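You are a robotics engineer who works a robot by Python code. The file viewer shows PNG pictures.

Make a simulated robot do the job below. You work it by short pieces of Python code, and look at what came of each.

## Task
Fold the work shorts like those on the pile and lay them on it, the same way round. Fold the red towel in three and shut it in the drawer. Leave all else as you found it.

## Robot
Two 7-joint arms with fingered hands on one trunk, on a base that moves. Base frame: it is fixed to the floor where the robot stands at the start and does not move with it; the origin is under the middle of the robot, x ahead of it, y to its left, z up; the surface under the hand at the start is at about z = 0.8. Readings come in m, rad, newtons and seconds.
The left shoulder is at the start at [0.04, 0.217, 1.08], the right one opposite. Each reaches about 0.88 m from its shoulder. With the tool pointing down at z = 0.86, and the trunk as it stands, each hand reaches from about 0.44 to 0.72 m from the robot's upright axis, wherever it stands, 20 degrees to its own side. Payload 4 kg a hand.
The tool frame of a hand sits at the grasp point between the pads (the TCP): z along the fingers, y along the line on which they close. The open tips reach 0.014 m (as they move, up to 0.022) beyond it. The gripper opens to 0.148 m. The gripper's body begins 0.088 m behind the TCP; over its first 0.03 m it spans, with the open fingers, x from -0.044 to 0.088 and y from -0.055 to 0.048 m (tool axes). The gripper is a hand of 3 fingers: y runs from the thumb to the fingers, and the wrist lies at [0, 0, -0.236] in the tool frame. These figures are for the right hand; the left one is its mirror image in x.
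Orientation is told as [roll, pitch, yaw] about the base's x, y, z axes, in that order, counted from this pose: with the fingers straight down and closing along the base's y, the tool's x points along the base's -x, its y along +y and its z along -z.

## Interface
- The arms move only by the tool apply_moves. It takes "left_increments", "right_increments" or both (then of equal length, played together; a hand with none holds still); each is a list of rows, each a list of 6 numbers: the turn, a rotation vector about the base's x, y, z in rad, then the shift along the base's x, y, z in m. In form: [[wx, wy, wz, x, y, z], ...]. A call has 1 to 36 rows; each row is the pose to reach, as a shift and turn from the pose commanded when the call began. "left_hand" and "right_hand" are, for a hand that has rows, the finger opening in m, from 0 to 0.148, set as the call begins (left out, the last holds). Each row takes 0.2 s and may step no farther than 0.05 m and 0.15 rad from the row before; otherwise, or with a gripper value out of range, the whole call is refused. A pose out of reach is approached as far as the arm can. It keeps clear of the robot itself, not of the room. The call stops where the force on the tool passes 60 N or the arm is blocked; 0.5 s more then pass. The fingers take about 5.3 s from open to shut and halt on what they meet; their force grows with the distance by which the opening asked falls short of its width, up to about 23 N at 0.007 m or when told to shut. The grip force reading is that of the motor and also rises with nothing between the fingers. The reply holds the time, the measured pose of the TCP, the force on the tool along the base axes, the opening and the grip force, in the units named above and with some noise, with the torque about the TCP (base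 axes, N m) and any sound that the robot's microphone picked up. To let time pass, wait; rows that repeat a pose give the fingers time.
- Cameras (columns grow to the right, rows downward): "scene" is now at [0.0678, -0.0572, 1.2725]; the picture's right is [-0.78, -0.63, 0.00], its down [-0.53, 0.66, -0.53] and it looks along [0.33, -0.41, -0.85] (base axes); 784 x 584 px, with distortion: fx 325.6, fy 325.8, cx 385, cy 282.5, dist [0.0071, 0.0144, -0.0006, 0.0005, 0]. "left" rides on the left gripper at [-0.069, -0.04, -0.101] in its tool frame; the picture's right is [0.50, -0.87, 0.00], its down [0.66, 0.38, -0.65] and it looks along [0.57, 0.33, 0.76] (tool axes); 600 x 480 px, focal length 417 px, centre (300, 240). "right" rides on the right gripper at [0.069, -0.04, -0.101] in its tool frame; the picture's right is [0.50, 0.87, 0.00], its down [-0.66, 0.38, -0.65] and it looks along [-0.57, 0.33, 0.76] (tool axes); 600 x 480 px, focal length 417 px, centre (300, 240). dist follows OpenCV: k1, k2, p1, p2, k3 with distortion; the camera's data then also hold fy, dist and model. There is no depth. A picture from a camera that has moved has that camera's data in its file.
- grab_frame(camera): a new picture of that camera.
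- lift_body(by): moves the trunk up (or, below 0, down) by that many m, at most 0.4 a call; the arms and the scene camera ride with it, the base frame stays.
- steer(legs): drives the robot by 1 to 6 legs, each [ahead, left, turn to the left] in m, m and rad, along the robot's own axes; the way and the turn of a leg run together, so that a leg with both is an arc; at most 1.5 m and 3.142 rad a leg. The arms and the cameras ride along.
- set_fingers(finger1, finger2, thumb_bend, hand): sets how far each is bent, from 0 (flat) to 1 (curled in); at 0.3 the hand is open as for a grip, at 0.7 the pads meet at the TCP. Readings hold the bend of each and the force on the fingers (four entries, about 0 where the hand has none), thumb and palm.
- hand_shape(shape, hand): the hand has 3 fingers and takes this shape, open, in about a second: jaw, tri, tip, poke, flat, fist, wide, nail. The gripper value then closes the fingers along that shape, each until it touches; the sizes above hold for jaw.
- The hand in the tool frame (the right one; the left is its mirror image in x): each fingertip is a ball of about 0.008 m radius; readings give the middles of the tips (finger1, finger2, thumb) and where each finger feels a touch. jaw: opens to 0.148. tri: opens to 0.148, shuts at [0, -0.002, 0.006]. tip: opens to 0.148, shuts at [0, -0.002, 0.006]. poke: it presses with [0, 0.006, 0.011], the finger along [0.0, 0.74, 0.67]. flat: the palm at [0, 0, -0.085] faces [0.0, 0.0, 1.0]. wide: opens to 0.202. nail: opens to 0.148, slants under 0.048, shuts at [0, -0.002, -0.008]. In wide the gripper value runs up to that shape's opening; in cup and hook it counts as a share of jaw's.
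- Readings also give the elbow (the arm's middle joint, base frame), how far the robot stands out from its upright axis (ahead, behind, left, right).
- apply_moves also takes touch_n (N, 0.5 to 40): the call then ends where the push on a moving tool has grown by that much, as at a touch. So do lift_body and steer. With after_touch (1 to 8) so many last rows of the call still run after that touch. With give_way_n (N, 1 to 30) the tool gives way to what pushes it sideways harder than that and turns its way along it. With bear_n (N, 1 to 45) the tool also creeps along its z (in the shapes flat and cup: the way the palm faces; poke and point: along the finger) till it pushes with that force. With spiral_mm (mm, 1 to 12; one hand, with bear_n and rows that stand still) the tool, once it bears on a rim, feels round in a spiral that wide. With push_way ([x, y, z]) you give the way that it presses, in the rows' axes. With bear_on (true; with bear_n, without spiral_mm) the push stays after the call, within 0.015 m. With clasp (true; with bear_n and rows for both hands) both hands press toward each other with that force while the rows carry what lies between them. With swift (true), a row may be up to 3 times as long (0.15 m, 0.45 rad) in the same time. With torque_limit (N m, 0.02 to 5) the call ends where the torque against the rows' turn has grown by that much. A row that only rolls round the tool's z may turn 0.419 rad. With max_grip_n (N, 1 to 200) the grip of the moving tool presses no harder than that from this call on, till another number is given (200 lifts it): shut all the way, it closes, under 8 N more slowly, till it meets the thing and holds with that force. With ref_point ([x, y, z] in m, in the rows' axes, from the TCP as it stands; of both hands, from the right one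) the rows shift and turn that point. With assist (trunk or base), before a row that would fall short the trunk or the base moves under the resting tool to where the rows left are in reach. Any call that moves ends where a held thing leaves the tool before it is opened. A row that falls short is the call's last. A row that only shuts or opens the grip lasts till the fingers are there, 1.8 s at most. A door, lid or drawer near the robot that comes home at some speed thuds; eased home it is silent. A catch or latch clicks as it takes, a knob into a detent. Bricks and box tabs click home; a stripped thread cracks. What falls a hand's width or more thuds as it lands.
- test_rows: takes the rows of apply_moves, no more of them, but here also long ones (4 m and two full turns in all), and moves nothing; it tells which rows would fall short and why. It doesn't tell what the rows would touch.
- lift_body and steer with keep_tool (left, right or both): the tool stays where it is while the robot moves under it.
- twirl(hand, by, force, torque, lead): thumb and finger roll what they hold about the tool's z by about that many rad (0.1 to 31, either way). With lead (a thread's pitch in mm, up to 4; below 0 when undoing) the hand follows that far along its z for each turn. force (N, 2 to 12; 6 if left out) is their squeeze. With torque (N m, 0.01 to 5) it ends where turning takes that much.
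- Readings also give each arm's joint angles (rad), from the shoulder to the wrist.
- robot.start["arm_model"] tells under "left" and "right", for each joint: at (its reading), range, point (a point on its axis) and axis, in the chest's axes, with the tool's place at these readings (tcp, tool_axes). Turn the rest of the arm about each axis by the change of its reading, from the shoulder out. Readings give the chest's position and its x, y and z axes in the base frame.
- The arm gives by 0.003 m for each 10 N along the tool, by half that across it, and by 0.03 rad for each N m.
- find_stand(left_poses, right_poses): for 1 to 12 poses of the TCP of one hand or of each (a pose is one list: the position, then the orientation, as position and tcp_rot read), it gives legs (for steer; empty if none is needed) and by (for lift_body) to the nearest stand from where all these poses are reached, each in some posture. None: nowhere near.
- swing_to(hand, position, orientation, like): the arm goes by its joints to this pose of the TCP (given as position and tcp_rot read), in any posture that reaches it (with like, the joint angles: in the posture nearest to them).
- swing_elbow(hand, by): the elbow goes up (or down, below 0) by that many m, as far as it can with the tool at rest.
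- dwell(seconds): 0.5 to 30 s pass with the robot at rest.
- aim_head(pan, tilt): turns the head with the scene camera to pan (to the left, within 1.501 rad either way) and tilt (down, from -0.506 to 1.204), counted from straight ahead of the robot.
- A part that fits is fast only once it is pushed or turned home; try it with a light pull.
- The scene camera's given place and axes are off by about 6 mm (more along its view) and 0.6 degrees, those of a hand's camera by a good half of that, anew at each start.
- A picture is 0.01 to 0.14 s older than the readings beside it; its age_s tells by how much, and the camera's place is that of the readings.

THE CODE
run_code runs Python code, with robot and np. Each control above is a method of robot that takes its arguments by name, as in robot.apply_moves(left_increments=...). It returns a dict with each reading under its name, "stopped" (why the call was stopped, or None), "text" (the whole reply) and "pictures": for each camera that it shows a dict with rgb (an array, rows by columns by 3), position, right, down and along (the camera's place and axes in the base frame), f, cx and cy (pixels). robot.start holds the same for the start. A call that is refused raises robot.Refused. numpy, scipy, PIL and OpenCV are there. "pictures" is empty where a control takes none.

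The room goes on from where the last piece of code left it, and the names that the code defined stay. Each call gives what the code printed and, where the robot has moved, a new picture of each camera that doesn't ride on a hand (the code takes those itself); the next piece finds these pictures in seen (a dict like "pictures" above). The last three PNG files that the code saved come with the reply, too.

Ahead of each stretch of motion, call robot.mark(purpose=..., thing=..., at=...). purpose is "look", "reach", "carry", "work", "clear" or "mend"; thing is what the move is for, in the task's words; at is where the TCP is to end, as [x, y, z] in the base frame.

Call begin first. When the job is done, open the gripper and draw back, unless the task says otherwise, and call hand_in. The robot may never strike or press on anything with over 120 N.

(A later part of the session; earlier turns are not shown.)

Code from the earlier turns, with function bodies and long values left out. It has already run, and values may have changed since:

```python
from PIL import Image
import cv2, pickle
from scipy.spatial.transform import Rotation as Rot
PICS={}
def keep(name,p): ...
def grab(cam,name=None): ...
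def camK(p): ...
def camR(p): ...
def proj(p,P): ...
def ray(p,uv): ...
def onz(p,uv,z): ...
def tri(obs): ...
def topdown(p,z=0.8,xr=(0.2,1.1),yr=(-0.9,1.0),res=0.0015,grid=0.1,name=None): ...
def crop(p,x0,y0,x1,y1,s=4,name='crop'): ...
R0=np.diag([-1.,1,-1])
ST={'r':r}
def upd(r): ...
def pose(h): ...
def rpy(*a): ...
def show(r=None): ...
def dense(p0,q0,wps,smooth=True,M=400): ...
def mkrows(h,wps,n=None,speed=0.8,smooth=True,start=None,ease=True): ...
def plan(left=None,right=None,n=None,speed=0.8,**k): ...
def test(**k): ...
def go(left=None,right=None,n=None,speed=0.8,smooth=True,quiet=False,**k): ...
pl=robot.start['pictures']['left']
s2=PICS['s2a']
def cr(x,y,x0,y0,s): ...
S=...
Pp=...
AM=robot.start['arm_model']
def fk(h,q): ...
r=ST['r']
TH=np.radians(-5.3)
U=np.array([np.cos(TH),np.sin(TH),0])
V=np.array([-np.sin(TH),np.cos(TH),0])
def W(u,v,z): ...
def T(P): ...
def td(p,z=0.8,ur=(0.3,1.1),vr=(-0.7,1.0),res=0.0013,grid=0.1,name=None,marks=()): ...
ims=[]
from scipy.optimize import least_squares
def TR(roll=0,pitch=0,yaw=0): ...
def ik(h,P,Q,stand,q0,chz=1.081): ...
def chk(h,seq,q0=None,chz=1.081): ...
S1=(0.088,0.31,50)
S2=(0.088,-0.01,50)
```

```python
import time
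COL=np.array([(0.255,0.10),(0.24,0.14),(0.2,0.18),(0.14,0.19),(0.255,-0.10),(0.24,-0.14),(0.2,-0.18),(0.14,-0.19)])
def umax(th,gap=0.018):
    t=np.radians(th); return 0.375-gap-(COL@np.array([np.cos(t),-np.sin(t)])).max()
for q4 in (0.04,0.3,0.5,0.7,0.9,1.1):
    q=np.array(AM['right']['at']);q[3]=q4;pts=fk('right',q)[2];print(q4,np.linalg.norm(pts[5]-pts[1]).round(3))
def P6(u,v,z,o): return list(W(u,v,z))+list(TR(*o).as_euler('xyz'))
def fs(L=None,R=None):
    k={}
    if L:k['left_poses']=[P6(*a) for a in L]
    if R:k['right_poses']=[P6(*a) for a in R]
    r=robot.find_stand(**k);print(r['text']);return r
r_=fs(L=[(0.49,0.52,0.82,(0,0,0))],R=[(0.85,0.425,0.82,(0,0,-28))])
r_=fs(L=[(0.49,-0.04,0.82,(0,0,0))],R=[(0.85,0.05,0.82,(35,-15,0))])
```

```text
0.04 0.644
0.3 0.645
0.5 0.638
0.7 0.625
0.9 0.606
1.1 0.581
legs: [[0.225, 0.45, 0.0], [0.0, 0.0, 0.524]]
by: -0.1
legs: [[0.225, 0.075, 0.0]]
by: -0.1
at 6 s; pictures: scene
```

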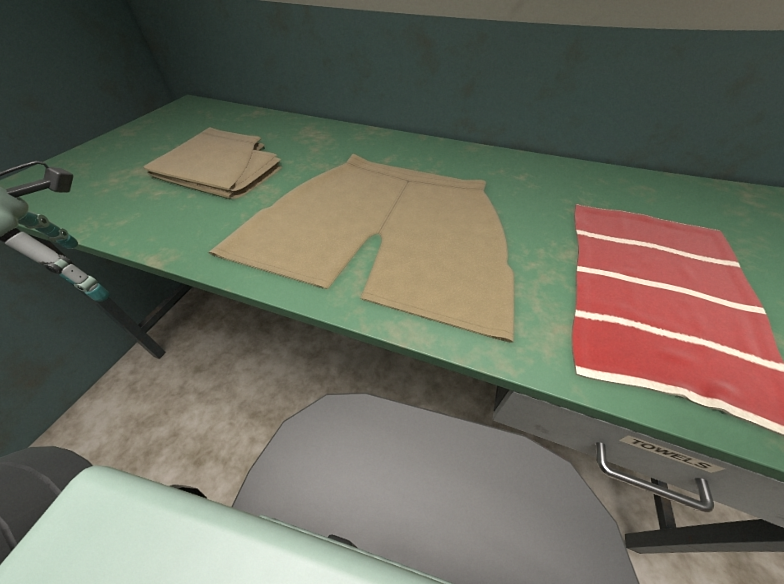

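```python
def base_now():
    x,y,h=ST['r']['robot x, y, heading'];return np.array([x,y,0.]),h
def stand_now():
    c,h=base_now();t=T(c);return (t[0],t[1],np.degrees(h-TH))
def rel(uvz,o,stand,dz=0):
    c,h=base_now();ua,va,th=stand
    D=Rot.from_euler('z',h-(np.radians(th)+TH))
    Q=TR(*o) if not isinstance(o,Rot) else o
    return c+D.apply(W(*uvz)-W(ua,va,0))-np.array([0,0,dz]),D*Q
def vtest(L=None,R=None,dz=0):
    k={}
    for h,seq in(('left',L),('right',R)):
        if seq is None: continue
        p0,q0=pose(h);rows=[]
        for uvz,o,st in seq:
            p,q=rel(uvz,o,st,dz);rows.append(list((q*q0.inv()).as_rotvec())+list(p-p0))
        k[h+'_increments']=np.array(rows).tolist()
    r=robot.test_rows(**k);print('\n'.join(l for l in r['text'].split('\n') if 'fingertips at' not in l));return r
for th,va in((45,0.33),(45,0.40),(50,0.33),(55,0.3),(60,0.25),(40,0.45)):
    S1=(umax(th),va,th);print('---',np.round(S1,3))
    r_=vtest(L=[((0.35,0.65,0.92),(0,0,20),S1),((0.49,0.52,0.88),(0,0,0),S1),((0.49,0.52,0.82),(0,0,0),S1)],
          R=[((0.7,0.25,0.92),(0,0,20),S1),((0.85,0.425,0.87),(0,0,-28),S1),((0.85,0.425,0.82),(0,0,-28),S1)])
print(r_.keys())
```

```text
--- [ 0.088  0.33  45.   ]
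right hand would fall short: row 3 (row 3: joint 1, 2 at its end (1 is at the shoulder); short by 0.05 m and 0.0 rad; another posture of the arm reaches the last pose; with assist the robot looks for a place from which the rows are in reach)
--- [ 0.088  0.4   45.   ]
every row is in reach
--- [ 0.091  0.33  50.   ]
every row is in reach
--- [ 0.095  0.3   55.   ]
every row is in reach
--- [ 0.101  0.25  60.   ]
every row is in reach
--- [ 0.083  0.45  40.   ]
every row is in reach
dict_keys(['stopped', 'text', 'every row is in reach', 'left fingertips at the last pose, as now bent (base frame)', 'right fingertips at the last pose, as now bent (base frame)', 'pictures'])
at 6 s; pictures: scene
```

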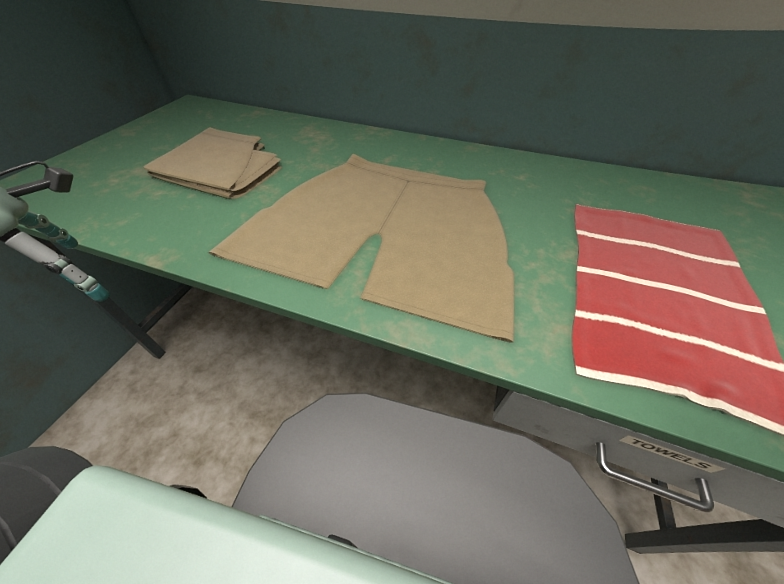

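```python
def leg_to(u,v,th):
    c,h=base_now();d=W(u,v,0)-c;phi=np.radians(th)+TH-h
    b=Rot.from_euler('z',-(h+phi/2)).apply(d)/np.sinc(phi/2/np.pi)
    return [float(b[0]),float(b[1]),float(phi)]
robot.mark(purpose='reach',thing='work shorts',at=list(W(0.49,0.52,0.82)))
l=leg_to(0.0,0.19,50);print(l)
r=upd(robot.steer(legs=[l]));show();print(np.round(stand_now(),3))
s=stand_now()
if abs(s[0])<0.03 and r['stopped'] is None:
    l=leg_to(0.085,0.35,s[2]);print(l)
    r=upd(robot.steer(legs=[l]));show();print(np.round(stand_now(),3))
    r=upd(robot.aim_head(pan=-0.35,tilt=0.85))
print(r['text'])
```

```text
[0.09407075707416904, 0.17282190531873312, 0.7801621756414653]
t 9.1 stopped None base [0.024, 0.1958, 0.771] chest [0.0232, 0.1947, 1.081]
  left [-0.1672, 0.7768, 0.9498] [-0.1  0.1 44.3] F [-0.3, 0.0, 0.1] w 0.148 g 0.0 ff [0.1, 0.0, 0.0, 0.0, 0.0, 0.0] q [2.26, 1.728, -1.787, 1.944, -2.719, 2.787, -2.548] el [-0.366, 0.627, 1.058]
  right [0.5365, 0.108, 0.9502] [ 0.   0.1 44.1] F [-0.5, -0.1, 0.6] w 0.148 g 0.0 ff [0.1, 0.0, 0.0, 0.0, 0.0, 0.0] q [0.002, 2.227, -0.152, 2.204, -1.438, 1.292, 1.67] el [0.427, -0.123, 1.299]
[6.0000e-03 1.9700e-01 4.9475e+01]
[0.1676173743524343, 0.03910618132812244, 0.0]
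t 11.1 stopped None base [0.1165, 0.3354, 0.764] chest [0.1179, 0.3394, 1.081]
  left [-0.0702, 0.9223, 0.9498] [-0.1  0.2 44. ] F [0.1, -0.3, 0.0] w 0.148 g 0.1 ff [0.0, 0.1, 0.1, 0.0, 0.1, 0.0] q [2.26, 1.728, -1.787, 1.944, -2.717, 2.787, -2.548] el [-0.27, 0.773, 1.058]
  right [0.6308, 0.2506, 0.9499] [ 0.   0.2 43.9] F [-0.1, 0.1, 0.4] w 0.148 g 0.0 ff [0.1, 0.0, 0.0, 0.0, 0.0, 0.0] q [0.0, 2.227, -0.152, 2.204, -1.436, 1.292, 1.67] el [0.52, 0.019, 1.299]
[ 0.085  0.345 49.074]
t: 12.5
left_position: [-0.0706, 0.9218, 0.9499]
left_tcp_rot: [0.0, 0.002, 0.768]
left_force: [0.1, 0.0, -0.1]
left_wrist_torque: [-0.01, 0.02, -0.01]
left_width: 0.148
left_grasp_force: 0.0
left_shape: jaw
left_bend: [0.3, 0.3, 0.3]
left_finger forces: [0.0, 0.0, 0.0, 0.0, 0.0, 0.1]
left_fingertips: [[-0.0709, 0.0412, 0.0055], [0.0716, 0.042, 0.0064], [-0.0005, -0.0819, 0.0059]]
left_joint angles: [2.26, 1.728, -1.787, 1.944, -2.719, 2.787, -2.548]
left_elbow: [-0.27, 0.773, 1.058]
right_position: [0.6304, 0.25, 0.95]
right_tcp_rot: [0.002, 0.002, 0.766]
right_force: [-0.1, 0.1, 0.3]
right_wrist_torque: [0.0, -0.03, 0.0]
right_width: 0.148
right_grasp_force: 0.0
right_shape: jaw
right_bend: [0.3, 0.3, 0.3]
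right_finger forces: [0.0, 0.0, 0.1, 0.0, 0.1, 0.1]
right_fingertips: [[0.0711, 0.0408, 0.0062], [-0.0709, 0.0405, 0.0055], [0.0001, -0.0825, 0.0067]]
right_joint angles: [0.002, 2.225, -0.152, 2.206, -1.438, 1.292, 1.67]
right_elbow: [0.52, 0.019, 1.299]
trunk travel left (down, up): [-0.25, 0.256]
robot x, y, heading: [0.1164, 0.3353, 0.764]
stands out: [0.39, 0.28, 0.65, 0.59]
chest position: [0.1175, 0.3389, 1.081]
chest axes: [[0.7207, 0.6933, -0.001], [-0.6933, 0.7207, -0.0002], [0.0006, 0.0009, 1.0]]
head pan, tilt: [-0.351, 0.848]
at 12 s; pictures: scene
```

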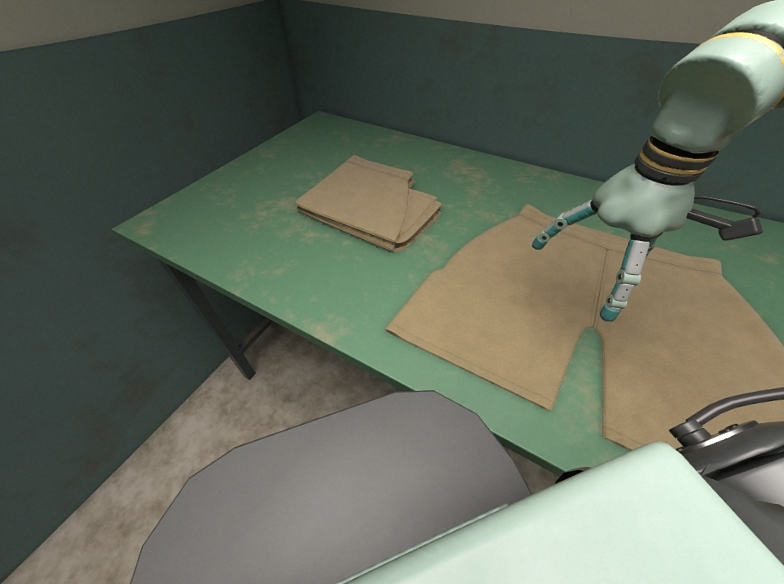

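```python
def avg(cam,name,n=6):
    ps=[grab(cam) for i in range(n)]
    p=dict(ps[-1]);p['rgb']=np.clip(np.mean([q['rgb'].astype(np.float32) for q in ps],0),0,255).astype(np.uint8);PICS[name]=p;return p
s3=avg('scene','s3')
crop(s3,285,145,455,260,s=8,name='pile2')
crop(s3,375,190,735,450,s=3,name='shorts2')
td(s3,0.805,name='td3',vr=(-0.3,1.3));
```

```text
at 12 s; pictures: pile2.png, shorts2.png, td3.png
```

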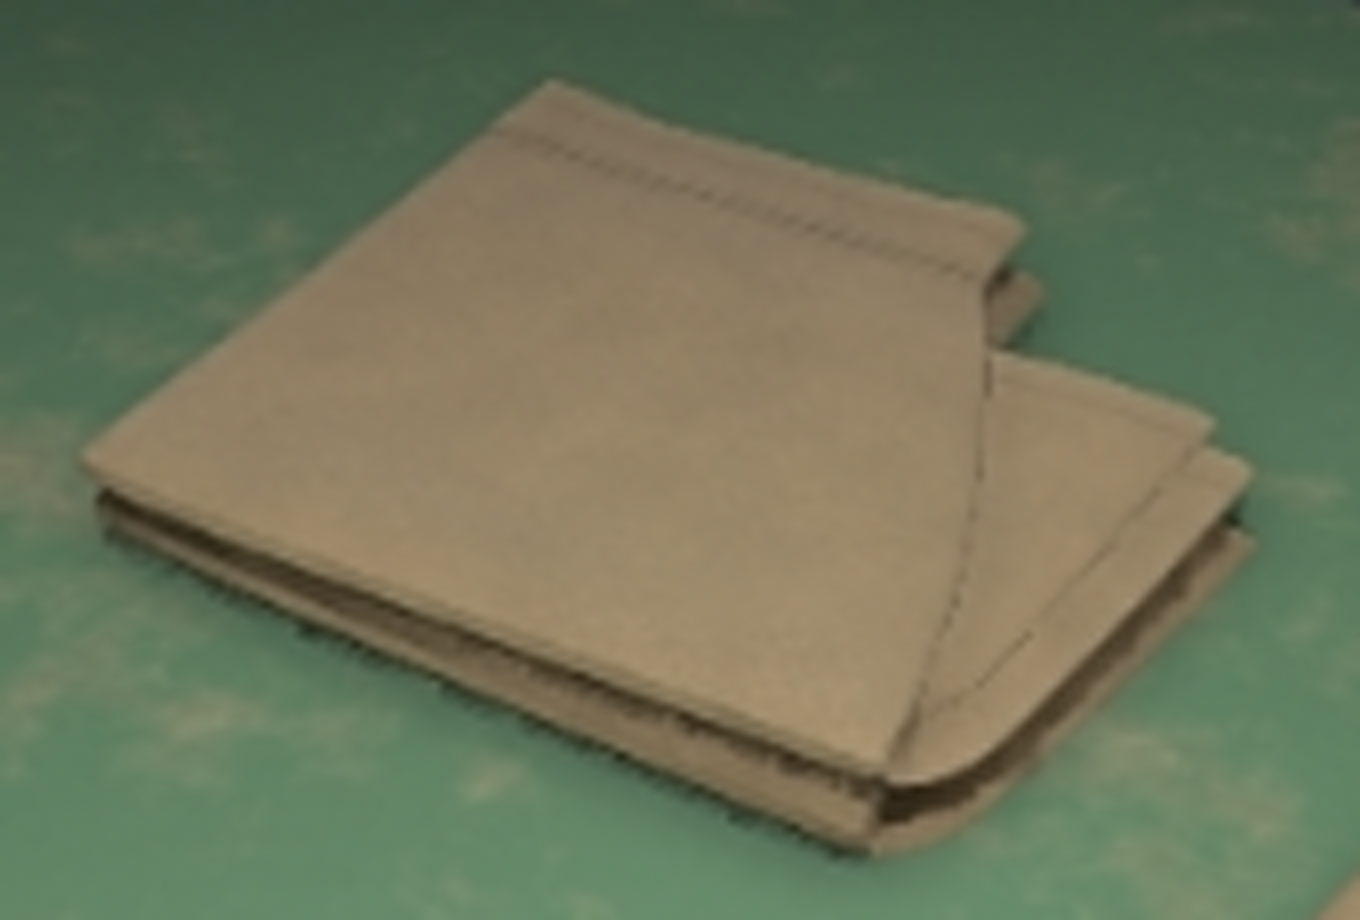

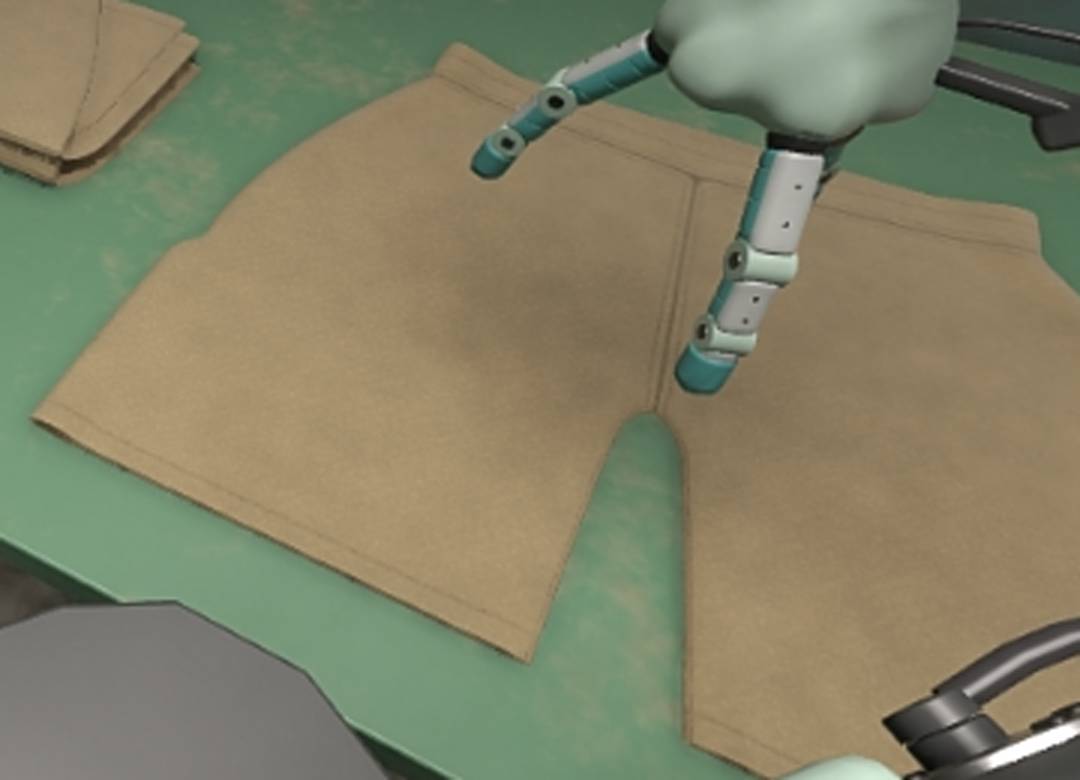

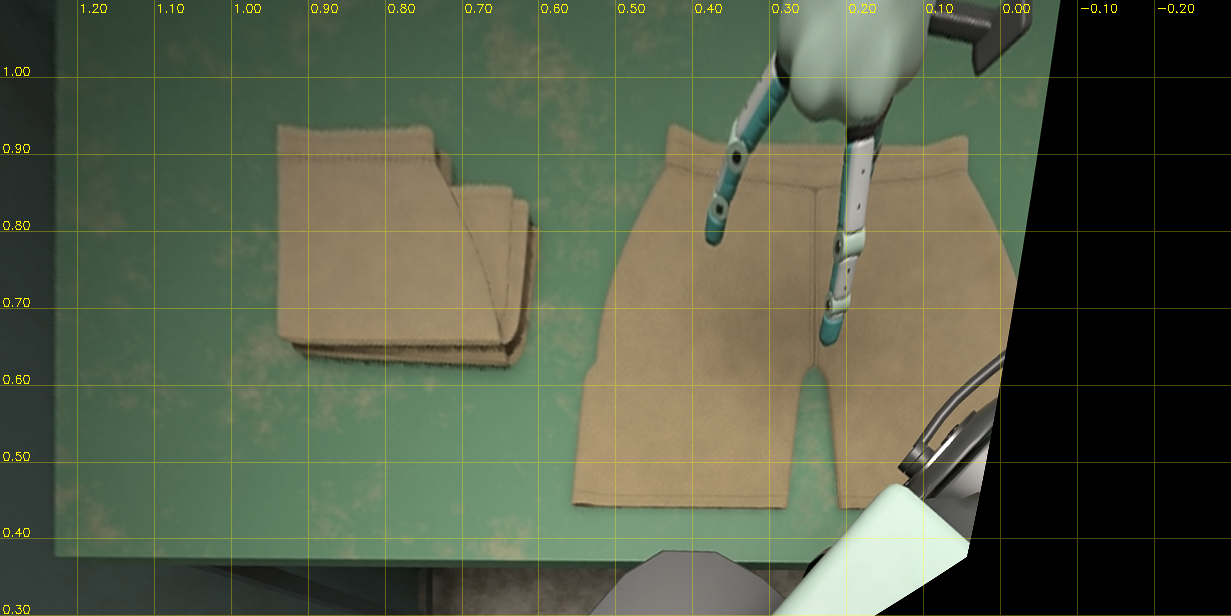

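```python
P3={'nl':(82,457),'fl':(548,80),'fr':(1027,222),'nr':(888,762),'hem':(1215,422),'hem2':(1255,470),'bot_nl':(105,535),'bot_nr':(875,853),'bot_fr':(1255,540)}
for k in P3:
    X,e=tri([(s2,cr(*Pp[k],135,115,8)),(s3,cr(*P3[k],285,145,8))]);print(k,T(X).round(3),e)
S3={'hemLo':(32,418),'hemLi':(528,661),'hemRi':(686,741),'crotch':(655,411),'wbC':(696,178),'wL':(457,42),'wR':(1035,210),'wbL':(433,72),'notchL':(200,238)}
for k in S3:
    X,e=tri([(s2,cr(*S[k],195,140,4)),(s3,cr(*S3[k],375,190,3))]);print(k,T(X).round(3),e)
S1=stand_now();S2=(0.08,S1[1]-0.28,S1[2]);S3_=(0.078,S1[1]-0.30,12)
r_=vtest(L=[((0.25,0.8,0.93),(0,0,35),S1),((0.485,0.52,0.88),(0,0,-8),S1),((0.485,0.52,0.82),(0,0,-8),S1),((0.485,0.50,0.90),(0,0,-8),S1),((0.485,0.44,0.98),(0,-5,0),S1),((0.485,0.16,0.98),(0,-5,0),(0.078,0.06,30)),((0.485,0.16,0.98),(0,-5,0),S3_),((0.485,0.06,0.92),(0,0,5),S3_),((0.485,0.0,0.83),(10,0,8),S3_)],
  R=[((0.75,0.38,0.92),(0,0,20),S1),((0.85,0.425,0.87),(0,0,-20),S1),((0.85,0.425,0.82),(0,0,-20),S1),((0.85,0.415,0.87),(5,-5,-15),S1),((0.85,0.39,0.92),(15,-20,0),S1),((0.85,0.11,0.92),(15,-20,0),(0.078,0.06,30)),((0.85,0.11,0.92),(15,-20,0),S3_),((0.85,0.10,0.88),(30,-20,10),S3_),((0.85,0.09,0.84),(40,-20,20),S3_)])
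```

```text
nl [0.646 0.915 0.826] [array([-0.4,  0.9]), array([ 0.5, -1. ])]
fl [0.919 0.926 0.819] [array([-0.1,  0.8]), array([ 0.3, -0.8])]
fr [0.908 0.728 0.824] [array([-0.1,  0.8]), array([ 0.3, -0.8])]
nr [0.644 0.641 0.823] [array([-0.2,  0.5]), array([ 0.2, -0.5])]
hem [0.84  0.629 0.818] [array([-0.2,  0.7]), array([ 0.3, -0.8])]
hem2 [0.827 0.61  0.814] [array([-0.2,  0.7]), array([ 0.3, -0.7])]
bot_nl [0.656 0.925 0.787] [array([-0.3,  0.7]), array([ 0.4, -0.7])]
bot_nr [0.629 0.636 0.805] [array([-0.2,  0.6]), array([ 0.4, -0.6])]
bot_fr [0.815 0.603 0.798] [array([-0.1,  0.4]), array([ 0.2, -0.5])]
hemLo [0.448 0.556 0.804] [array([-0.6,  0.9]), array([ 0.7, -1. ])]
hemLi [0.447 0.276 0.798] [array([-0.4,  0.8]), array([ 0.7, -1.1])]
hemRi [0.446 0.205 0.797] [array([-0.6,  1.2]), array([ 1. , -1.6])]
crotch [0.636 0.239 0.798] [array([-0.3,  0.8]), array([ 0.6, -0.9])]
wbC [0.86  0.239 0.802] [array([-0.1,  0.5]), array([ 0.4, -0.5])]
wL [0.926 0.427 0.815] [array([-0.1,  0.6]), array([ 0.4, -0.7])]
wR [0.928 0.041 0.806] [array([-0.2,  0.7]), array([ 0.7, -0.8])]
wbL [0.89  0.435 0.805] [array([-0.1,  0.3]), array([ 0.2, -0.3])]
notchL [0.628 0.526 0.805] [array([-0. ,  0.1]), array([ 0.1, -0.2])]
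right hand would fall short: row 7, 8, 9 (row 7: joint 1, 2 at its end (1 is at the shoulder); short by 0.215 m and 0.262 rad; another posture of the arm reaches the last pose; with assist the robot looks for a place from which the rows are in reach)
at 12 s; pictures: scene
```

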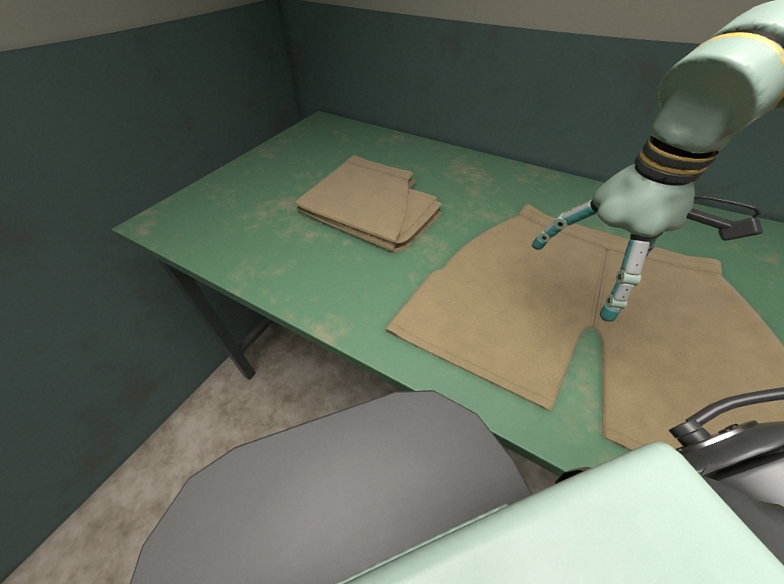

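```python
r=upd(robot.grab_frame(camera='scene')) if 'left_position' in robot.grab_frame(camera='scene') else ST['r']
show()
rng=np.random.default_rng(0)
def sols(h,uvz,o,st,n=40,chz=1.081):
    rg=np.array(AM[h]['range']);out=[]
    for i in range(n):
        q,e,a,pts=ik(h,W(*uvz),TR(*o),st,rng.uniform(rg[:,0],rg[:,1]),chz)
        if e<0.002 and a<0.5: out.append((min((q-rg[:,0]).min(),(rg[:,1]-q).min()),q,pts))
    out.sort(key=lambda t:-t[0]);return out
S1=stand_now()
for m,q,pts in sols('right',(0.85,0.425,0.87),(0,0,-20),S1,60)[:14]: print(round(m,2),q.round(2),'elbow',pts[3].round(2))
```

```text
t 12.5 stopped None base [0.1164, 0.3353, 0.764] chest [0.1175, 0.3389, 1.081]
  left [-0.0706, 0.9218, 0.9499] [ 0.   0.1 44. ] F [0.1, 0.0, -0.1] w 0.148 g 0.0 ff [0.0, 0.0, 0.0, 0.0, 0.0, 0.1] q [2.26, 1.728, -1.787, 1.944, -2.719, 2.787, -2.548] el [-0.27, 0.773, 1.058]
  right [0.6304, 0.25, 0.95] [ 0.1  0.1 43.9] F [-0.1, 0.1, 0.3] w 0.148 g 0.0 ff [0.0, 0.0, 0.1, 0.0, 0.1, 0.1] q [0.002, 2.225, -0.152, 2.206, -1.438, 1.292, 1.67] el [0.52, 0.019, 1.299]
0.63 [ 1.63  0.91 -1.59  0.87  2.23 -1.97  0.24] elbow [0.64 0.24 1.09]
0.6 [ 1.66  0.91 -1.68  0.87  2.26 -1.93  0.22] elbow [0.64 0.24 1.1 ]
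0.59 [1.77 0.19 1.95 0.87 0.64 1.67 1.29] elbow [0.57 0.43 1.14]
0.58 [1.48 0.18 1.24 0.87 1.08 2.22 0.98] elbow [0.57 0.44 1.06]
0.58 [1.49 0.18 1.26 0.87 1.07 2.2  0.99] elbow [0.57 0.44 1.06]
0.57 [1.52 0.17 1.35 0.87 1.02 2.12 1.02] elbow [0.57 0.44 1.07]
0.56 [1.68 0.16 1.72 0.87 0.8  1.84 1.18] elbow [0.57 0.44 1.12]
0.56 [ 1.61  0.16  1.57  0.87 -0.97 -1.95 -0.76] elbow [0.57 0.44 1.1 ]
0.56 [ 1.37  0.86 -0.96  0.87  2.01 -2.31  0.4 ] elbow [0.64 0.25 1.05]
0.55 [ 1.8   0.2   2.02  0.87 -1.58 -1.63 -0.85] elbow [0.57 0.43 1.15]
0.52 [ 1.56  0.91 -1.44  0.87 -2.34  2.04  2.05] elbow [0.64 0.24 1.08]
0.5 [ 1.34  0.84 -0.87  0.87  1.98 -2.36  0.42] elbow [0.64 0.26 1.04]
0.42 [1.38 0.23 0.99 0.87 1.2  2.44 0.89] elbow [0.58 0.42 1.03]
0.42 [ 1.3   0.82 -0.74  0.87  1.94 -2.45  0.46] elbow [0.63 0.26 1.03]
at 12 s; pictures: none, as the robot has not moved
```

```python
def fkT(h,q,stand=None,chz=None):
    stand=stand or stand_now();chz=chz or ST['r']['chest position'][2]
    ua,va,th=stand;Rb=Rot.from_euler('z',np.radians(th)+TH);c=W(ua,va,chz)
    a,R,pts=fk(h,q);return T(Rb.apply(a)+c),T(Rb.apply(R[:,2])),T(Rb.apply(pts)+c)
qa,e,a,pts=ik('right',W(0.845,0.42,0.90),TR(0,0,-20),S1,np.array([1.75,0.9,-1.8,0.85,-2.1,1.8,2.1]));print(qa.round(2),e,a,pts[3].round(2))
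q0=np.array(ST['r']['right_joint angles'])
for s in np.linspace(0,1,9):
    a,z,pts=fkT('right',q0+(qa-q0)*s);print(round(s,2),a.round(2),z.round(2),'elbow',pts[3].round(2))
S2=(0.08,0.065,S1[2]);S3_=(0.078,0.045,12)
chk('right',[((0.85,0.425,0.82),(0,0,-20),S1),((0.85,0.39,0.92),(15,-20,0),S1),((0.85,0.11,0.92),(15,-20,0),(0.078,0.06,30)),((0.85,0.11,0.92),(15,-20,0),S3_),((0.85,0.10,0.88),(30,-20,10),S3_),((0.85,0.09,0.84),(40,-20,20),S3_)],qa);
```

```text
[ 1.78  0.92 -1.81  0.91 -2.05  1.94  2.12] 7.686017163875664e-07 5.602153673833887e-05 [0.64 0.23 1.13]
0.0 [0.6  0.3  0.95] [ 0.  0. -1.] elbow [0.51 0.06 1.3 ]
0.12 [0.66 0.27 0.94] [ 0.01  0.12 -0.99] elbow [0.51 0.01 1.25]
0.25 [0.7  0.25 0.91] [-0.02  0.21 -0.98] elbow [ 0.52 -0.01  1.18]
0.38 [0.72 0.25 0.87] [-0.07  0.27 -0.96] elbow [ 0.54 -0.01  1.13]
0.5 [0.74 0.27 0.83] [-0.13  0.29 -0.95] elbow [0.57 0.01 1.08]
0.62 [0.76 0.31 0.81] [-0.18  0.27 -0.95] elbow [0.6  0.06 1.05]
0.75 [0.78 0.35 0.81] [-0.18  0.2  -0.96] elbow [0.62 0.12 1.05]
0.88 [0.81 0.39 0.83] [-0.13  0.11 -0.99] elbow [0.64 0.18 1.08]
1.0 [0.85 0.42 0.9 ] [-0.  0. -1.] elbow [0.64 0.23 1.13]
right (0.85, 0.425, 0.82) (0, 0, -20) err 0.000 0.0 [ 1.6   0.9  -1.75  0.87 -2.    1.76  2.19] elbow [0.64 0.24 1.08] wrist [0.85 0.42 1.06]
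right (0.85, 0.39, 0.92) (15, -20, 0) err 0.000 0.0 [ 1.74  1.3  -1.63  1.52 -2.15  1.53  2.16] elbow [0.61 0.1  1.1 ] wrist [0.77 0.33 1.13]
right (0.85, 0.11, 0.92) (15, -20, 0) err 0.000 0.0 [ 1.67  0.73 -1.58  1.12 -2.06  1.47  2.04] elbow [ 0.58 -0.15  1.11] wrist [0.77 0.05 1.13]
right (0.85, 0.11, 0.92) (15, -20, 0) err 0.001 0.4 [ 1.64 -0.03 -1.49  0.2  -1.95  1.46  1.53] elbow [ 0.51 -0.04  1.11] wrist [0.77 0.05 1.13]
right (0.85, 0.1, 0.88) (30, -20, 10) err 0.004 1.2 [ 1.55  0.01 -1.3   0.05 -1.76  1.38  1.06] elbow [ 0.51 -0.06  1.08] wrist [ 0.79 -0.02  1.07]
right (0.85, 0.09, 0.84) (40, -20, 20) err 0.002 0.7 [ 1.45  0.08 -1.17  0.05 -1.63  1.33  0.69] elbow [ 0.52 -0.08  1.05] wrist [ 0.79 -0.06  1.01]
at 12 s; pictures: none, as the robot has not moved
```

```python
qa,e,a,pts=ik('right',W(0.835,0.41,0.985),TR(0,0,-20),S1,np.array([1.85,0.9,-1.8,0.85,-2.1,1.9,2.1]));print(qa.round(2),e,a,pts[3].round(2))
print([fkT('right',q0+(qa-q0)*s)[0][2].round(3) for s in np.linspace(0,1,9)])
robot.mark(purpose='reach',thing='work shorts, left waist corner',at=list(W(0.85,0.425,0.82)))
try:
    r=upd(robot.swing_to(hand='right',position=list(W(0.835,0.41,0.985)),orientation=list(TR(0,0,-20).as_euler('xyz')),like=list(qa)));show()
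except robot.Refused as ex: print('refused',ex)
S1=stand_now()
for th,va in((20,0.03),(16,0.04)):
    S3_=(0.078,va,th);Sm=(0.078,0.055,33);print(S3_)
    r_=vtest(L=[((0.25,0.8,0.93),(0,0,35),S1),((0.485,0.52,0.88),(0,0,-8),S1),((0.485,0.52,0.82),(0,0,-8),S1),((0.485,0.50,0.90),(0,0,-8),S1),((0.485,0.44,0.98),(0,-5,0),S1),((0.485,0.16,0.98),(0,-5,0),Sm),((0.485,0.16,0.98),(0,-5,0),S3_),((0.485,0.06,0.92),(0,0,5),S3_),((0.485,0.0,0.83),(10,0,8),S3_)],
  R=[((0.845,0.42,0.92),(0,0,-20),S1),((0.85,0.425,0.87),(0,0,-20),S1),((0.85,0.425,0.82),(0,0,-20),S1),((0.85,0.415,0.87),(5,-5,-15),S1),((0.85,0.39,0.92),(15,-18,0),S1),((0.85,0.11,0.92),(15,-18,0),Sm),((0.85,0.11,0.92),(15,-18,0),S3_),((0.85,0.10,0.88),(30,-18,10),S3_),((0.85,0.09,0.84),(40,-18,20),S3_)])
```

```text
[ 1.99  0.91 -1.91  0.9  -2.11  2.14  2.  ] 1.2015896894738354e-06 0.0005831966040181148 [0.63 0.23 1.17]
[np.float64(0.95), np.float64(0.945), np.float64(0.917), np.float64(0.879), np.float64(0.847), np.float64(0.834), np.float64(0.85), np.float64(0.899), np.float64(0.985)]
t 17.4 stopped None base [0.1164, 0.3353, 0.764] chest [0.118, 0.3391, 1.0808]
  left [-0.0703, 0.9217, 0.95] [ 0.   0.1 44. ] F [-0.4, -0.5, -0.3] w 0.148 g 0.2 ff [0.0, 0.0, 0.0, 0.1, 0.0, 0.1] q [2.239, 1.728, -1.768, 1.944, -2.707, 2.779, -2.539] el [-0.271, 0.772, 1.058]
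  right [0.8694, 0.3304, 0.9842] [  0.   -0.1 -25.3] F [1.4, 1.0, -1.5] w 0.148 g 0.0 ff [0.1, 0.0, 0.0, 0.0, 0.1, 0.1] q [1.991, 0.937, -1.888, 0.949, -2.135, 2.15, 2.019] el [0.648, 0.164, 1.169]
(0.078, 0.03, 20)
every row is in reach
(0.078, 0.04, 16)
every row is in reach
at 17 s; pictures: scene
```

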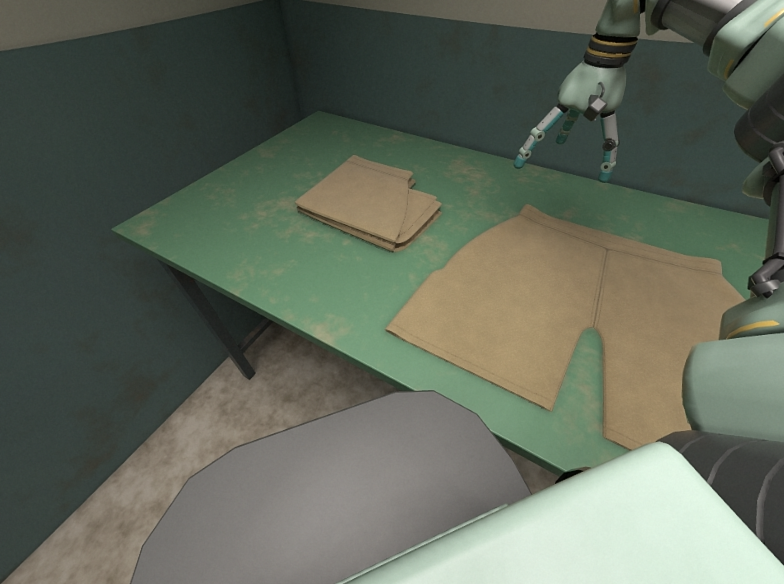

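```python
def wp(u,v,z,o=None): return (W(u,v,z),TR(*o) if o is not None else None)
def tips(h):
    p,q=pose(h);return T(p+q.apply(np.array(ST['r'][h+'_fingertips'])@R0.T))
def showT():
    r=ST['r'];print('t',r['t'],'stopped',r['stopped'],'stand',np.round(stand_now(),3),'chest z',r['chest position'][2])
    for h in('left','right'):
        p,q=pose(h);e=np.degrees((Rot.from_euler('z',-TH)*q).as_euler('zxy'))
        print(' ',h,T(p).round(4),'rpy',np.round([e[1],e[2],e[0]],1),'F',r[h+'_force'],'w',r[h+'_width'],'g',r[h+'_grasp_force'],'ff',r[h+'_finger forces'],'\n     tips',tips(h).round(3).tolist(),'q',r[h+'_joint angles'],'el',T(r[h+'_elbow']).round(2))
    ex=[l for l in r['text'].split('\n') if not l.startswith(('t:','left_','right_','trunk','robot x','stands out','chest','head pan'))]
    if ex: print('  ',ex)
def mv(**k):
    r=go(quiet=True,**k);showT();return r
rA=grab('right','rA')
robot.mark(purpose='reach',thing='work shorts, left hem and waist corners',at=list(W(0.495,0.523,0.826)))
r=mv(left=[wp(0.2,0.83,0.94,(0,0,32)),wp(0.44,0.58,0.90,(0,0,2)),wp(0.495,0.523,0.855,(0,0,-6))],right=[wp(0.855,0.425,0.855,(0,0,-25))],left_hand=0.08,right_hand=0.08)
print(r['left_fingertips'],r['right_fingertips'],r['left_bend'])
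grab('left','l2');grab('right','r2');
```

```text
t 23.1 stopped None stand [ 0.085  0.345 49.074] chest z 1.0814
  left [0.4944 0.5223 0.8549] rpy [ 0.   0.1 -6.1] F [0.8, -0.4, 0.4] w 0.0802 g 0.1 ff [0.1, 0.1, 0.0, 0.0, 0.0, 0.0] 
     tips [[0.538, 0.542, 0.849], [0.456, 0.55, 0.849], [0.489, 0.475, 0.848]] q [1.709, -0.291, -1.703, 1.337, -1.932, 1.726, -1.456] el [0.27 0.69 1.12]
  right [0.855  0.4253 0.8553] rpy [  0.2   0.  -24.8] F [1.6, 1.2, -1.2] w 0.0802 g 0.1 ff [0.0, 0.1, 0.0, 0.0, 0.0, 0.0] 
     tips [[0.827, 0.465, 0.849], [0.903, 0.43, 0.849], [0.834, 0.382, 0.85]] q [1.669, 0.925, -1.742, 0.895, -2.053, 1.854, 2.238] el [0.64 0.24 1.1 ]
   ["left joints allow a turn about the tool's z of: [1.571, -4.887]", "right joints allow a turn about the tool's z of: [0.873, -5.236]"]
[[-0.0412, 0.0239, 0.006], [0.0406, 0.0234, 0.0055], [0.0001, -0.0478, 0.0065]] [[0.0419, 0.0241, 0.0069], [-0.0414, 0.0243, 0.0063], [0.0006, -0.0479, 0.005]] [0.48, 0.49, 0.49]
at 23 s; pictures: scene, rA.png, l2.png, r2.png
```

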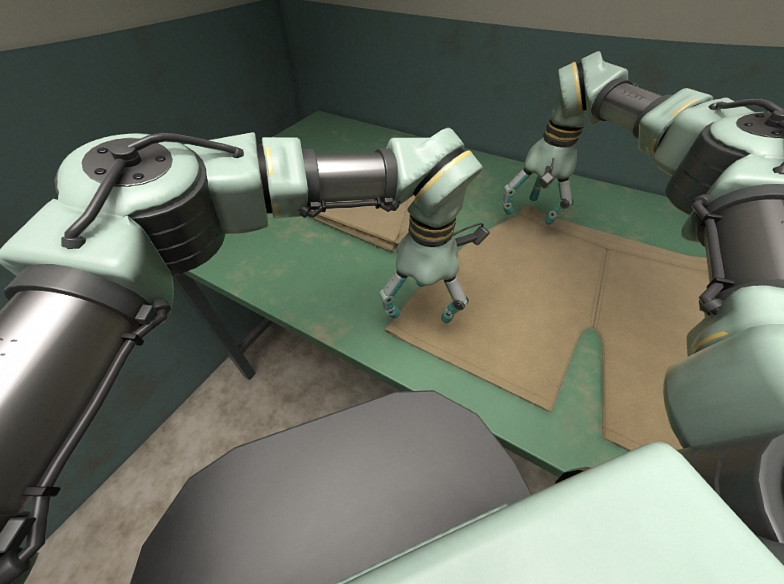

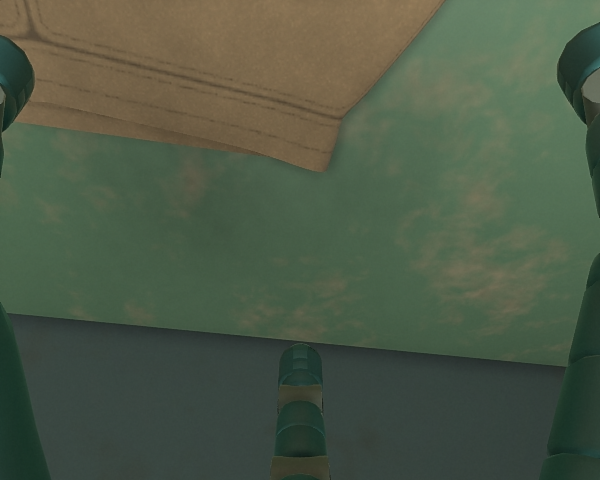

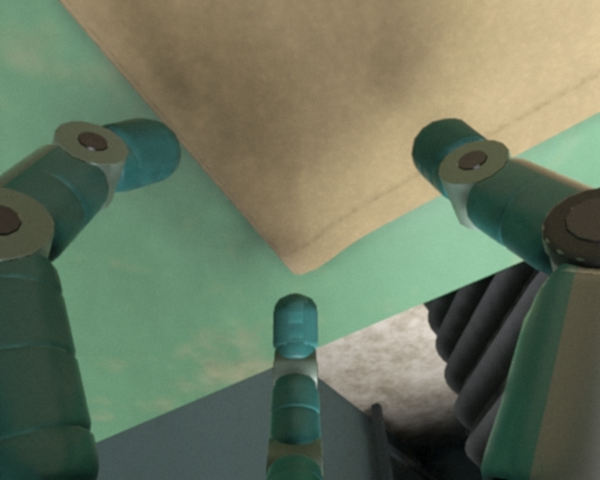

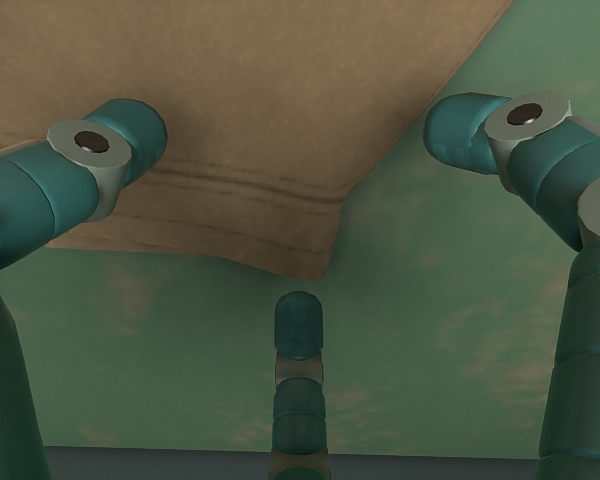

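```python
def overlay(p,pts,name,col=(255,0,0)):
    im=p['rgb'].copy()
    for P in pts:
        uv=proj(p,W(*P))[0];cv2.circle(im,(int(uv[0]),int(uv[1])),5,col,1)
    Image.fromarray(im).save(name+'.png');return im
def handtd(p,c,z=0.805,half=0.13,marks=(),name=None,res=0.0005):
    return td(p,z,ur=(c[0]-half,c[0]+half),vr=(c[1]-half,c[1]+half),res=res,grid=0.05,name=name,marks=marks)
a=handtd(PICS['l2'],(0.5,0.52),marks=tips('left'));b=handtd(PICS['r2'],(0.86,0.42),marks=tips('right'))
Image.fromarray(np.hstack([a,b])).save('h.png')
for uvA,uv2 in(((325,171),(322,279)),((342,118),(343,199))):
    X,e=tri([(PICS['rA'],uvA),(PICS['r2'],uv2)]);print(T(X).round(3),e)
```

```text
[0.91  0.44  0.825] [array([-0.1, -0. ]), array([0., 0.])]
[0.873 0.445 0.814] [array([0.1, 0. ]), array([-0.2, -0. ])]
at 23 s; pictures: h.png
```

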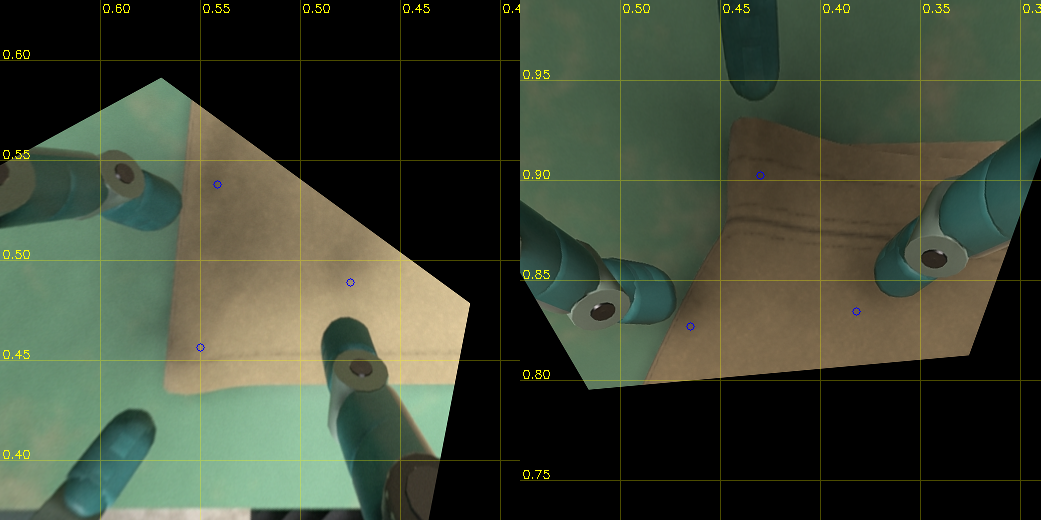

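```python
def still(n): return [[0,0,0,0,0,0]]*n
k=plan(left=[wp(0.493,0.526,0.821,(0,0,-6))],right=[wp(0.852,0.430,0.821,(0,0,-25))],n=4)
r=upd(robot.apply_moves(**k));showT()
r=upd(robot.apply_moves(left_increments=still(7),right_increments=still(7),bear_n=7));showT()
grab('left','l3');grab('right','r3');
```

```text
t 24.6 stopped None stand [ 0.085  0.345 49.074] chest z 1.0804
  left [0.493  0.5259 0.8211] rpy [ 0.   0.1 -6.1] F [1.0, -0.2, 0.3] w 0.0802 g 0.2 ff [0.0, 0.1, 0.1, 0.0, 0.0, 0.0] 
     tips [[0.537, 0.545, 0.815], [0.455, 0.553, 0.816], [0.488, 0.478, 0.815]] q [1.635, -0.286, -1.728, 1.342, -1.986, 1.696, -1.438] el [0.27 0.69 1.1 ]
  right [0.8516 0.4303 0.8217] rpy [  0.2   0.2 -25.3] F [1.3, 1.2, -0.8] w 0.0802 g 0.0 ff [0.1, 0.1, 0.0, 0.1, 0.0, 0.1] 
     tips [[0.824, 0.47, 0.815], [0.899, 0.435, 0.815], [0.831, 0.387, 0.817]] q [1.593, 0.92, -1.712, 0.902, -2.035, 1.784, 2.293] el [0.64 0.24 1.08]
   ["left joints allow a turn about the tool's z of: [1.571, -4.887]", "right joints allow a turn about the tool's z of: [0.698, -5.236]"]
t 26.3 stopped None stand [ 0.085  0.345 49.074] chest z 1.0805
  left [0.4929 0.5257 0.8162] rpy [ 0.3 -0.2 -6.1] F [1.1, -0.3, 5.8] w 0.0799 g 0.1 ff [0.1, 0.0, 0.1, 0.0, 0.0, 0.0] 
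     tips [[0.536, 0.545, 0.81], [0.454, 0.555, 0.81], [0.488, 0.478, 0.809]] q [1.627, -0.288, -1.737, 1.339, -1.993, 1.688, -1.431] el [0.27 0.69 1.09]
  right [0.8519 0.4301 0.8165] rpy [  0.3  -0.3 -25.3] F [0.9, 0.0, 8.3] w 0.0802 g 0.0 ff [0.0, 0.0, 0.0, 0.0, 0.0, 0.0] 
     tips [[0.824, 0.47, 0.81], [0.9, 0.434, 0.81], [0.831, 0.387, 0.811]] q [1.576, 0.922, -1.703, 0.904, -2.035, 1.761, 2.306] el [0.64 0.24 1.08]
   ["left joints allow a turn about the tool's z of: [1.571, -4.887]", "right joints allow a turn about the tool's z of: [0.698, -5.236]"]
at 26 s; pictures: scene, l3.png, r3.png
```

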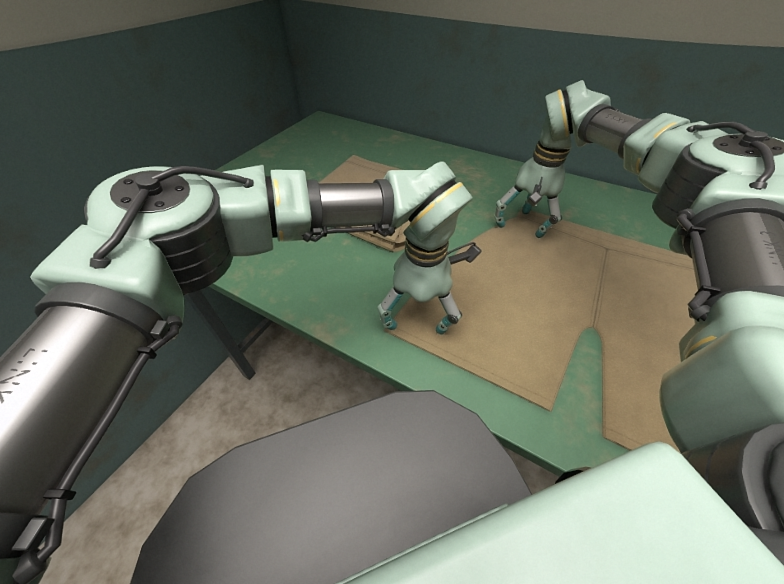

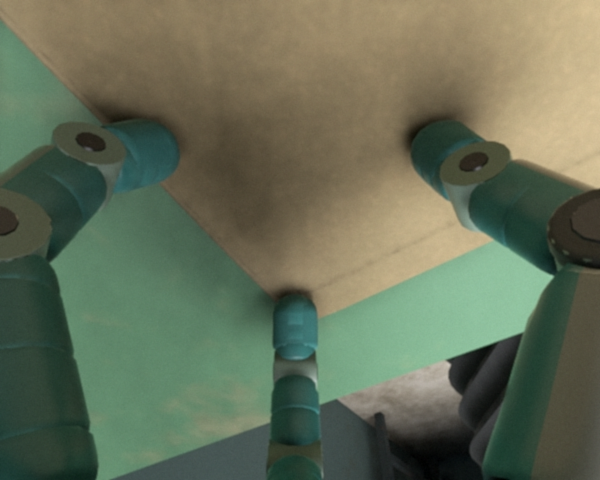

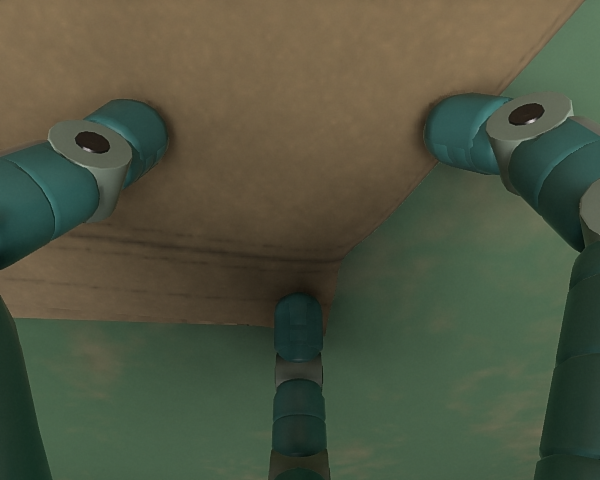

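```python
r=upd(robot.apply_moves(left_increments=still(16),right_increments=still(16),bear_n=7,left_hand=0.0,right_hand=0.0));showT()
grab('left','l4');grab('right','r4');
```

```text
t 30.2 stopped None stand [ 0.085  0.345 49.074] chest z 1.0804
  left [0.493  0.5258 0.8161] rpy [-0.  -0.2 -6.1] F [2.1, -1.1, 6.5] w 0.0362 g 0.1 ff [0.0, 0.1, 0.0, 0.0, 0.0, 0.0] 
     tips [[0.534, 0.543, 0.811], [0.486, 0.53, 0.811], [0.491, 0.502, 0.812]] q [1.627, -0.284, -1.735, 1.342, -1.991, 1.686, -1.431] el [0.27 0.69 1.09]
  right [0.8514 0.4297 0.8134] rpy [ -0.3   0.1 -25.4] F [-0.3, 0.1, 2.5] w 0.0292 g 22.9 ff [0.2, 0.0, 0.1, 0.0, 0.0, 0.0] 
     tips [[0.852, 0.431, 0.815], [0.869, 0.432, 0.814], [0.846, 0.417, 0.811]] q [1.574, 0.911, -1.71, 0.89, -2.035, 1.77, 2.297] el [0.64 0.25 1.08]
   ["left joints allow a turn about the tool's z of: [1.571, -4.887]", "right joints allow a turn about the tool's z of: [0.698, -5.236]"]
at 31 s; pictures: scene, l4.png, r4.png
```

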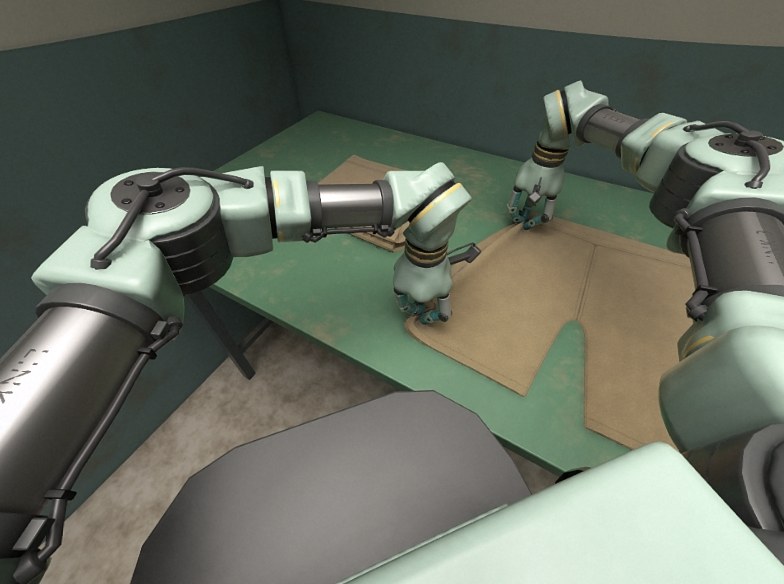

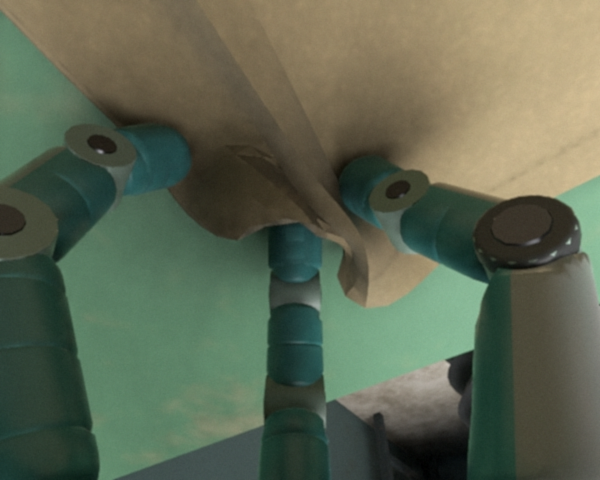

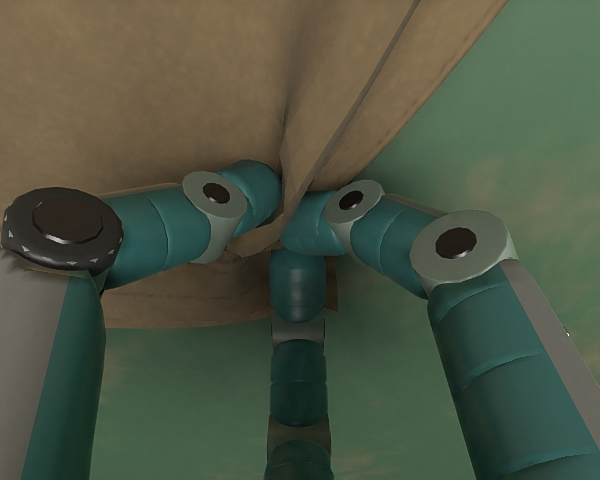

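```python
print(ST['r']['text'])
g=robot.grab_frame(camera='left');print(g.keys());print(g['text'])
keep('l5',g['pictures']['left']);
```

```text
t: 30.2
left_position: [0.5395, 0.478, 0.8161]
left_tcp_rot: [0.0, -0.003, -0.199]
left_force: [2.1, -1.1, 6.5]
left_mean force: [2.06, -1.69, 6.78]
left_wrist_torque: [0.13, 0.08, -0.05]
left_width: 0.0362
left_grasp_force: 0.1
left_shape: jaw
left_bend: [0.5, 0.7, 0.61]
left_finger forces: [0.0, 0.1, 0.0, 0.0, 0.0, 0.0]
left_fingertips: [[-0.0388, 0.0216, 0.0049], [0.0075, 0.0038, 0.0053], [-0.0002, -0.0239, 0.0046]]
left_joint angles: [1.627, -0.284, -1.735, 1.342, -1.991, 1.686, -1.431]
left_elbow: [0.333, 0.664, 1.094]
right_position: [0.8875, 0.3492, 0.8134]
right_tcp_rot: [-0.005, 0.0, -0.536]
right_force: [-0.3, 0.1, 2.5]
right_mean force: [0.32, 0.72, 6.68]
right_wrist_torque: [-0.3, 0.23, 0.04]
right_width: 0.0292
right_grasp_force: 22.9
right_shape: jaw
right_bend: [0.75, 0.67, 0.63]
right_finger forces: [0.2, 0.0, 0.1, 0.0, 0.0, 0.0]
right_fingertips: [[-0.0004, 0.0015, -0.0016], [-0.0152, 0.0093, -0.0008], [-0.0004, -0.0142, 0.0025]]
right_joint angles: [1.574, 0.911, -1.71, 0.89, -2.035, 1.77, 2.297]
right_elbow: [0.662, 0.186, 1.076]
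left joints allow a turn about the tool's z of: [1.571, -4.887]
right joints allow a turn about the tool's z of: [0.698, -5.236]
trunk travel left (down, up): [-0.25, 0.256]
robot x, y, heading: [0.1165, 0.3353, 0.764]
stands out: [0.62, 0.28, 0.28, 0.59]
chest position: [0.119, 0.3383, 1.0804]
chest axes: [[0.7208, 0.6932, -0.0015], [-0.6932, 0.7208, 0.001], [0.0018, 0.0003, 1.0]]
head pan, tilt: [-0.351, 0.848]
dict_keys(['stopped', 'text', 'taken', 'pictures'])
taken
at 31 s; pictures: l5.png
```

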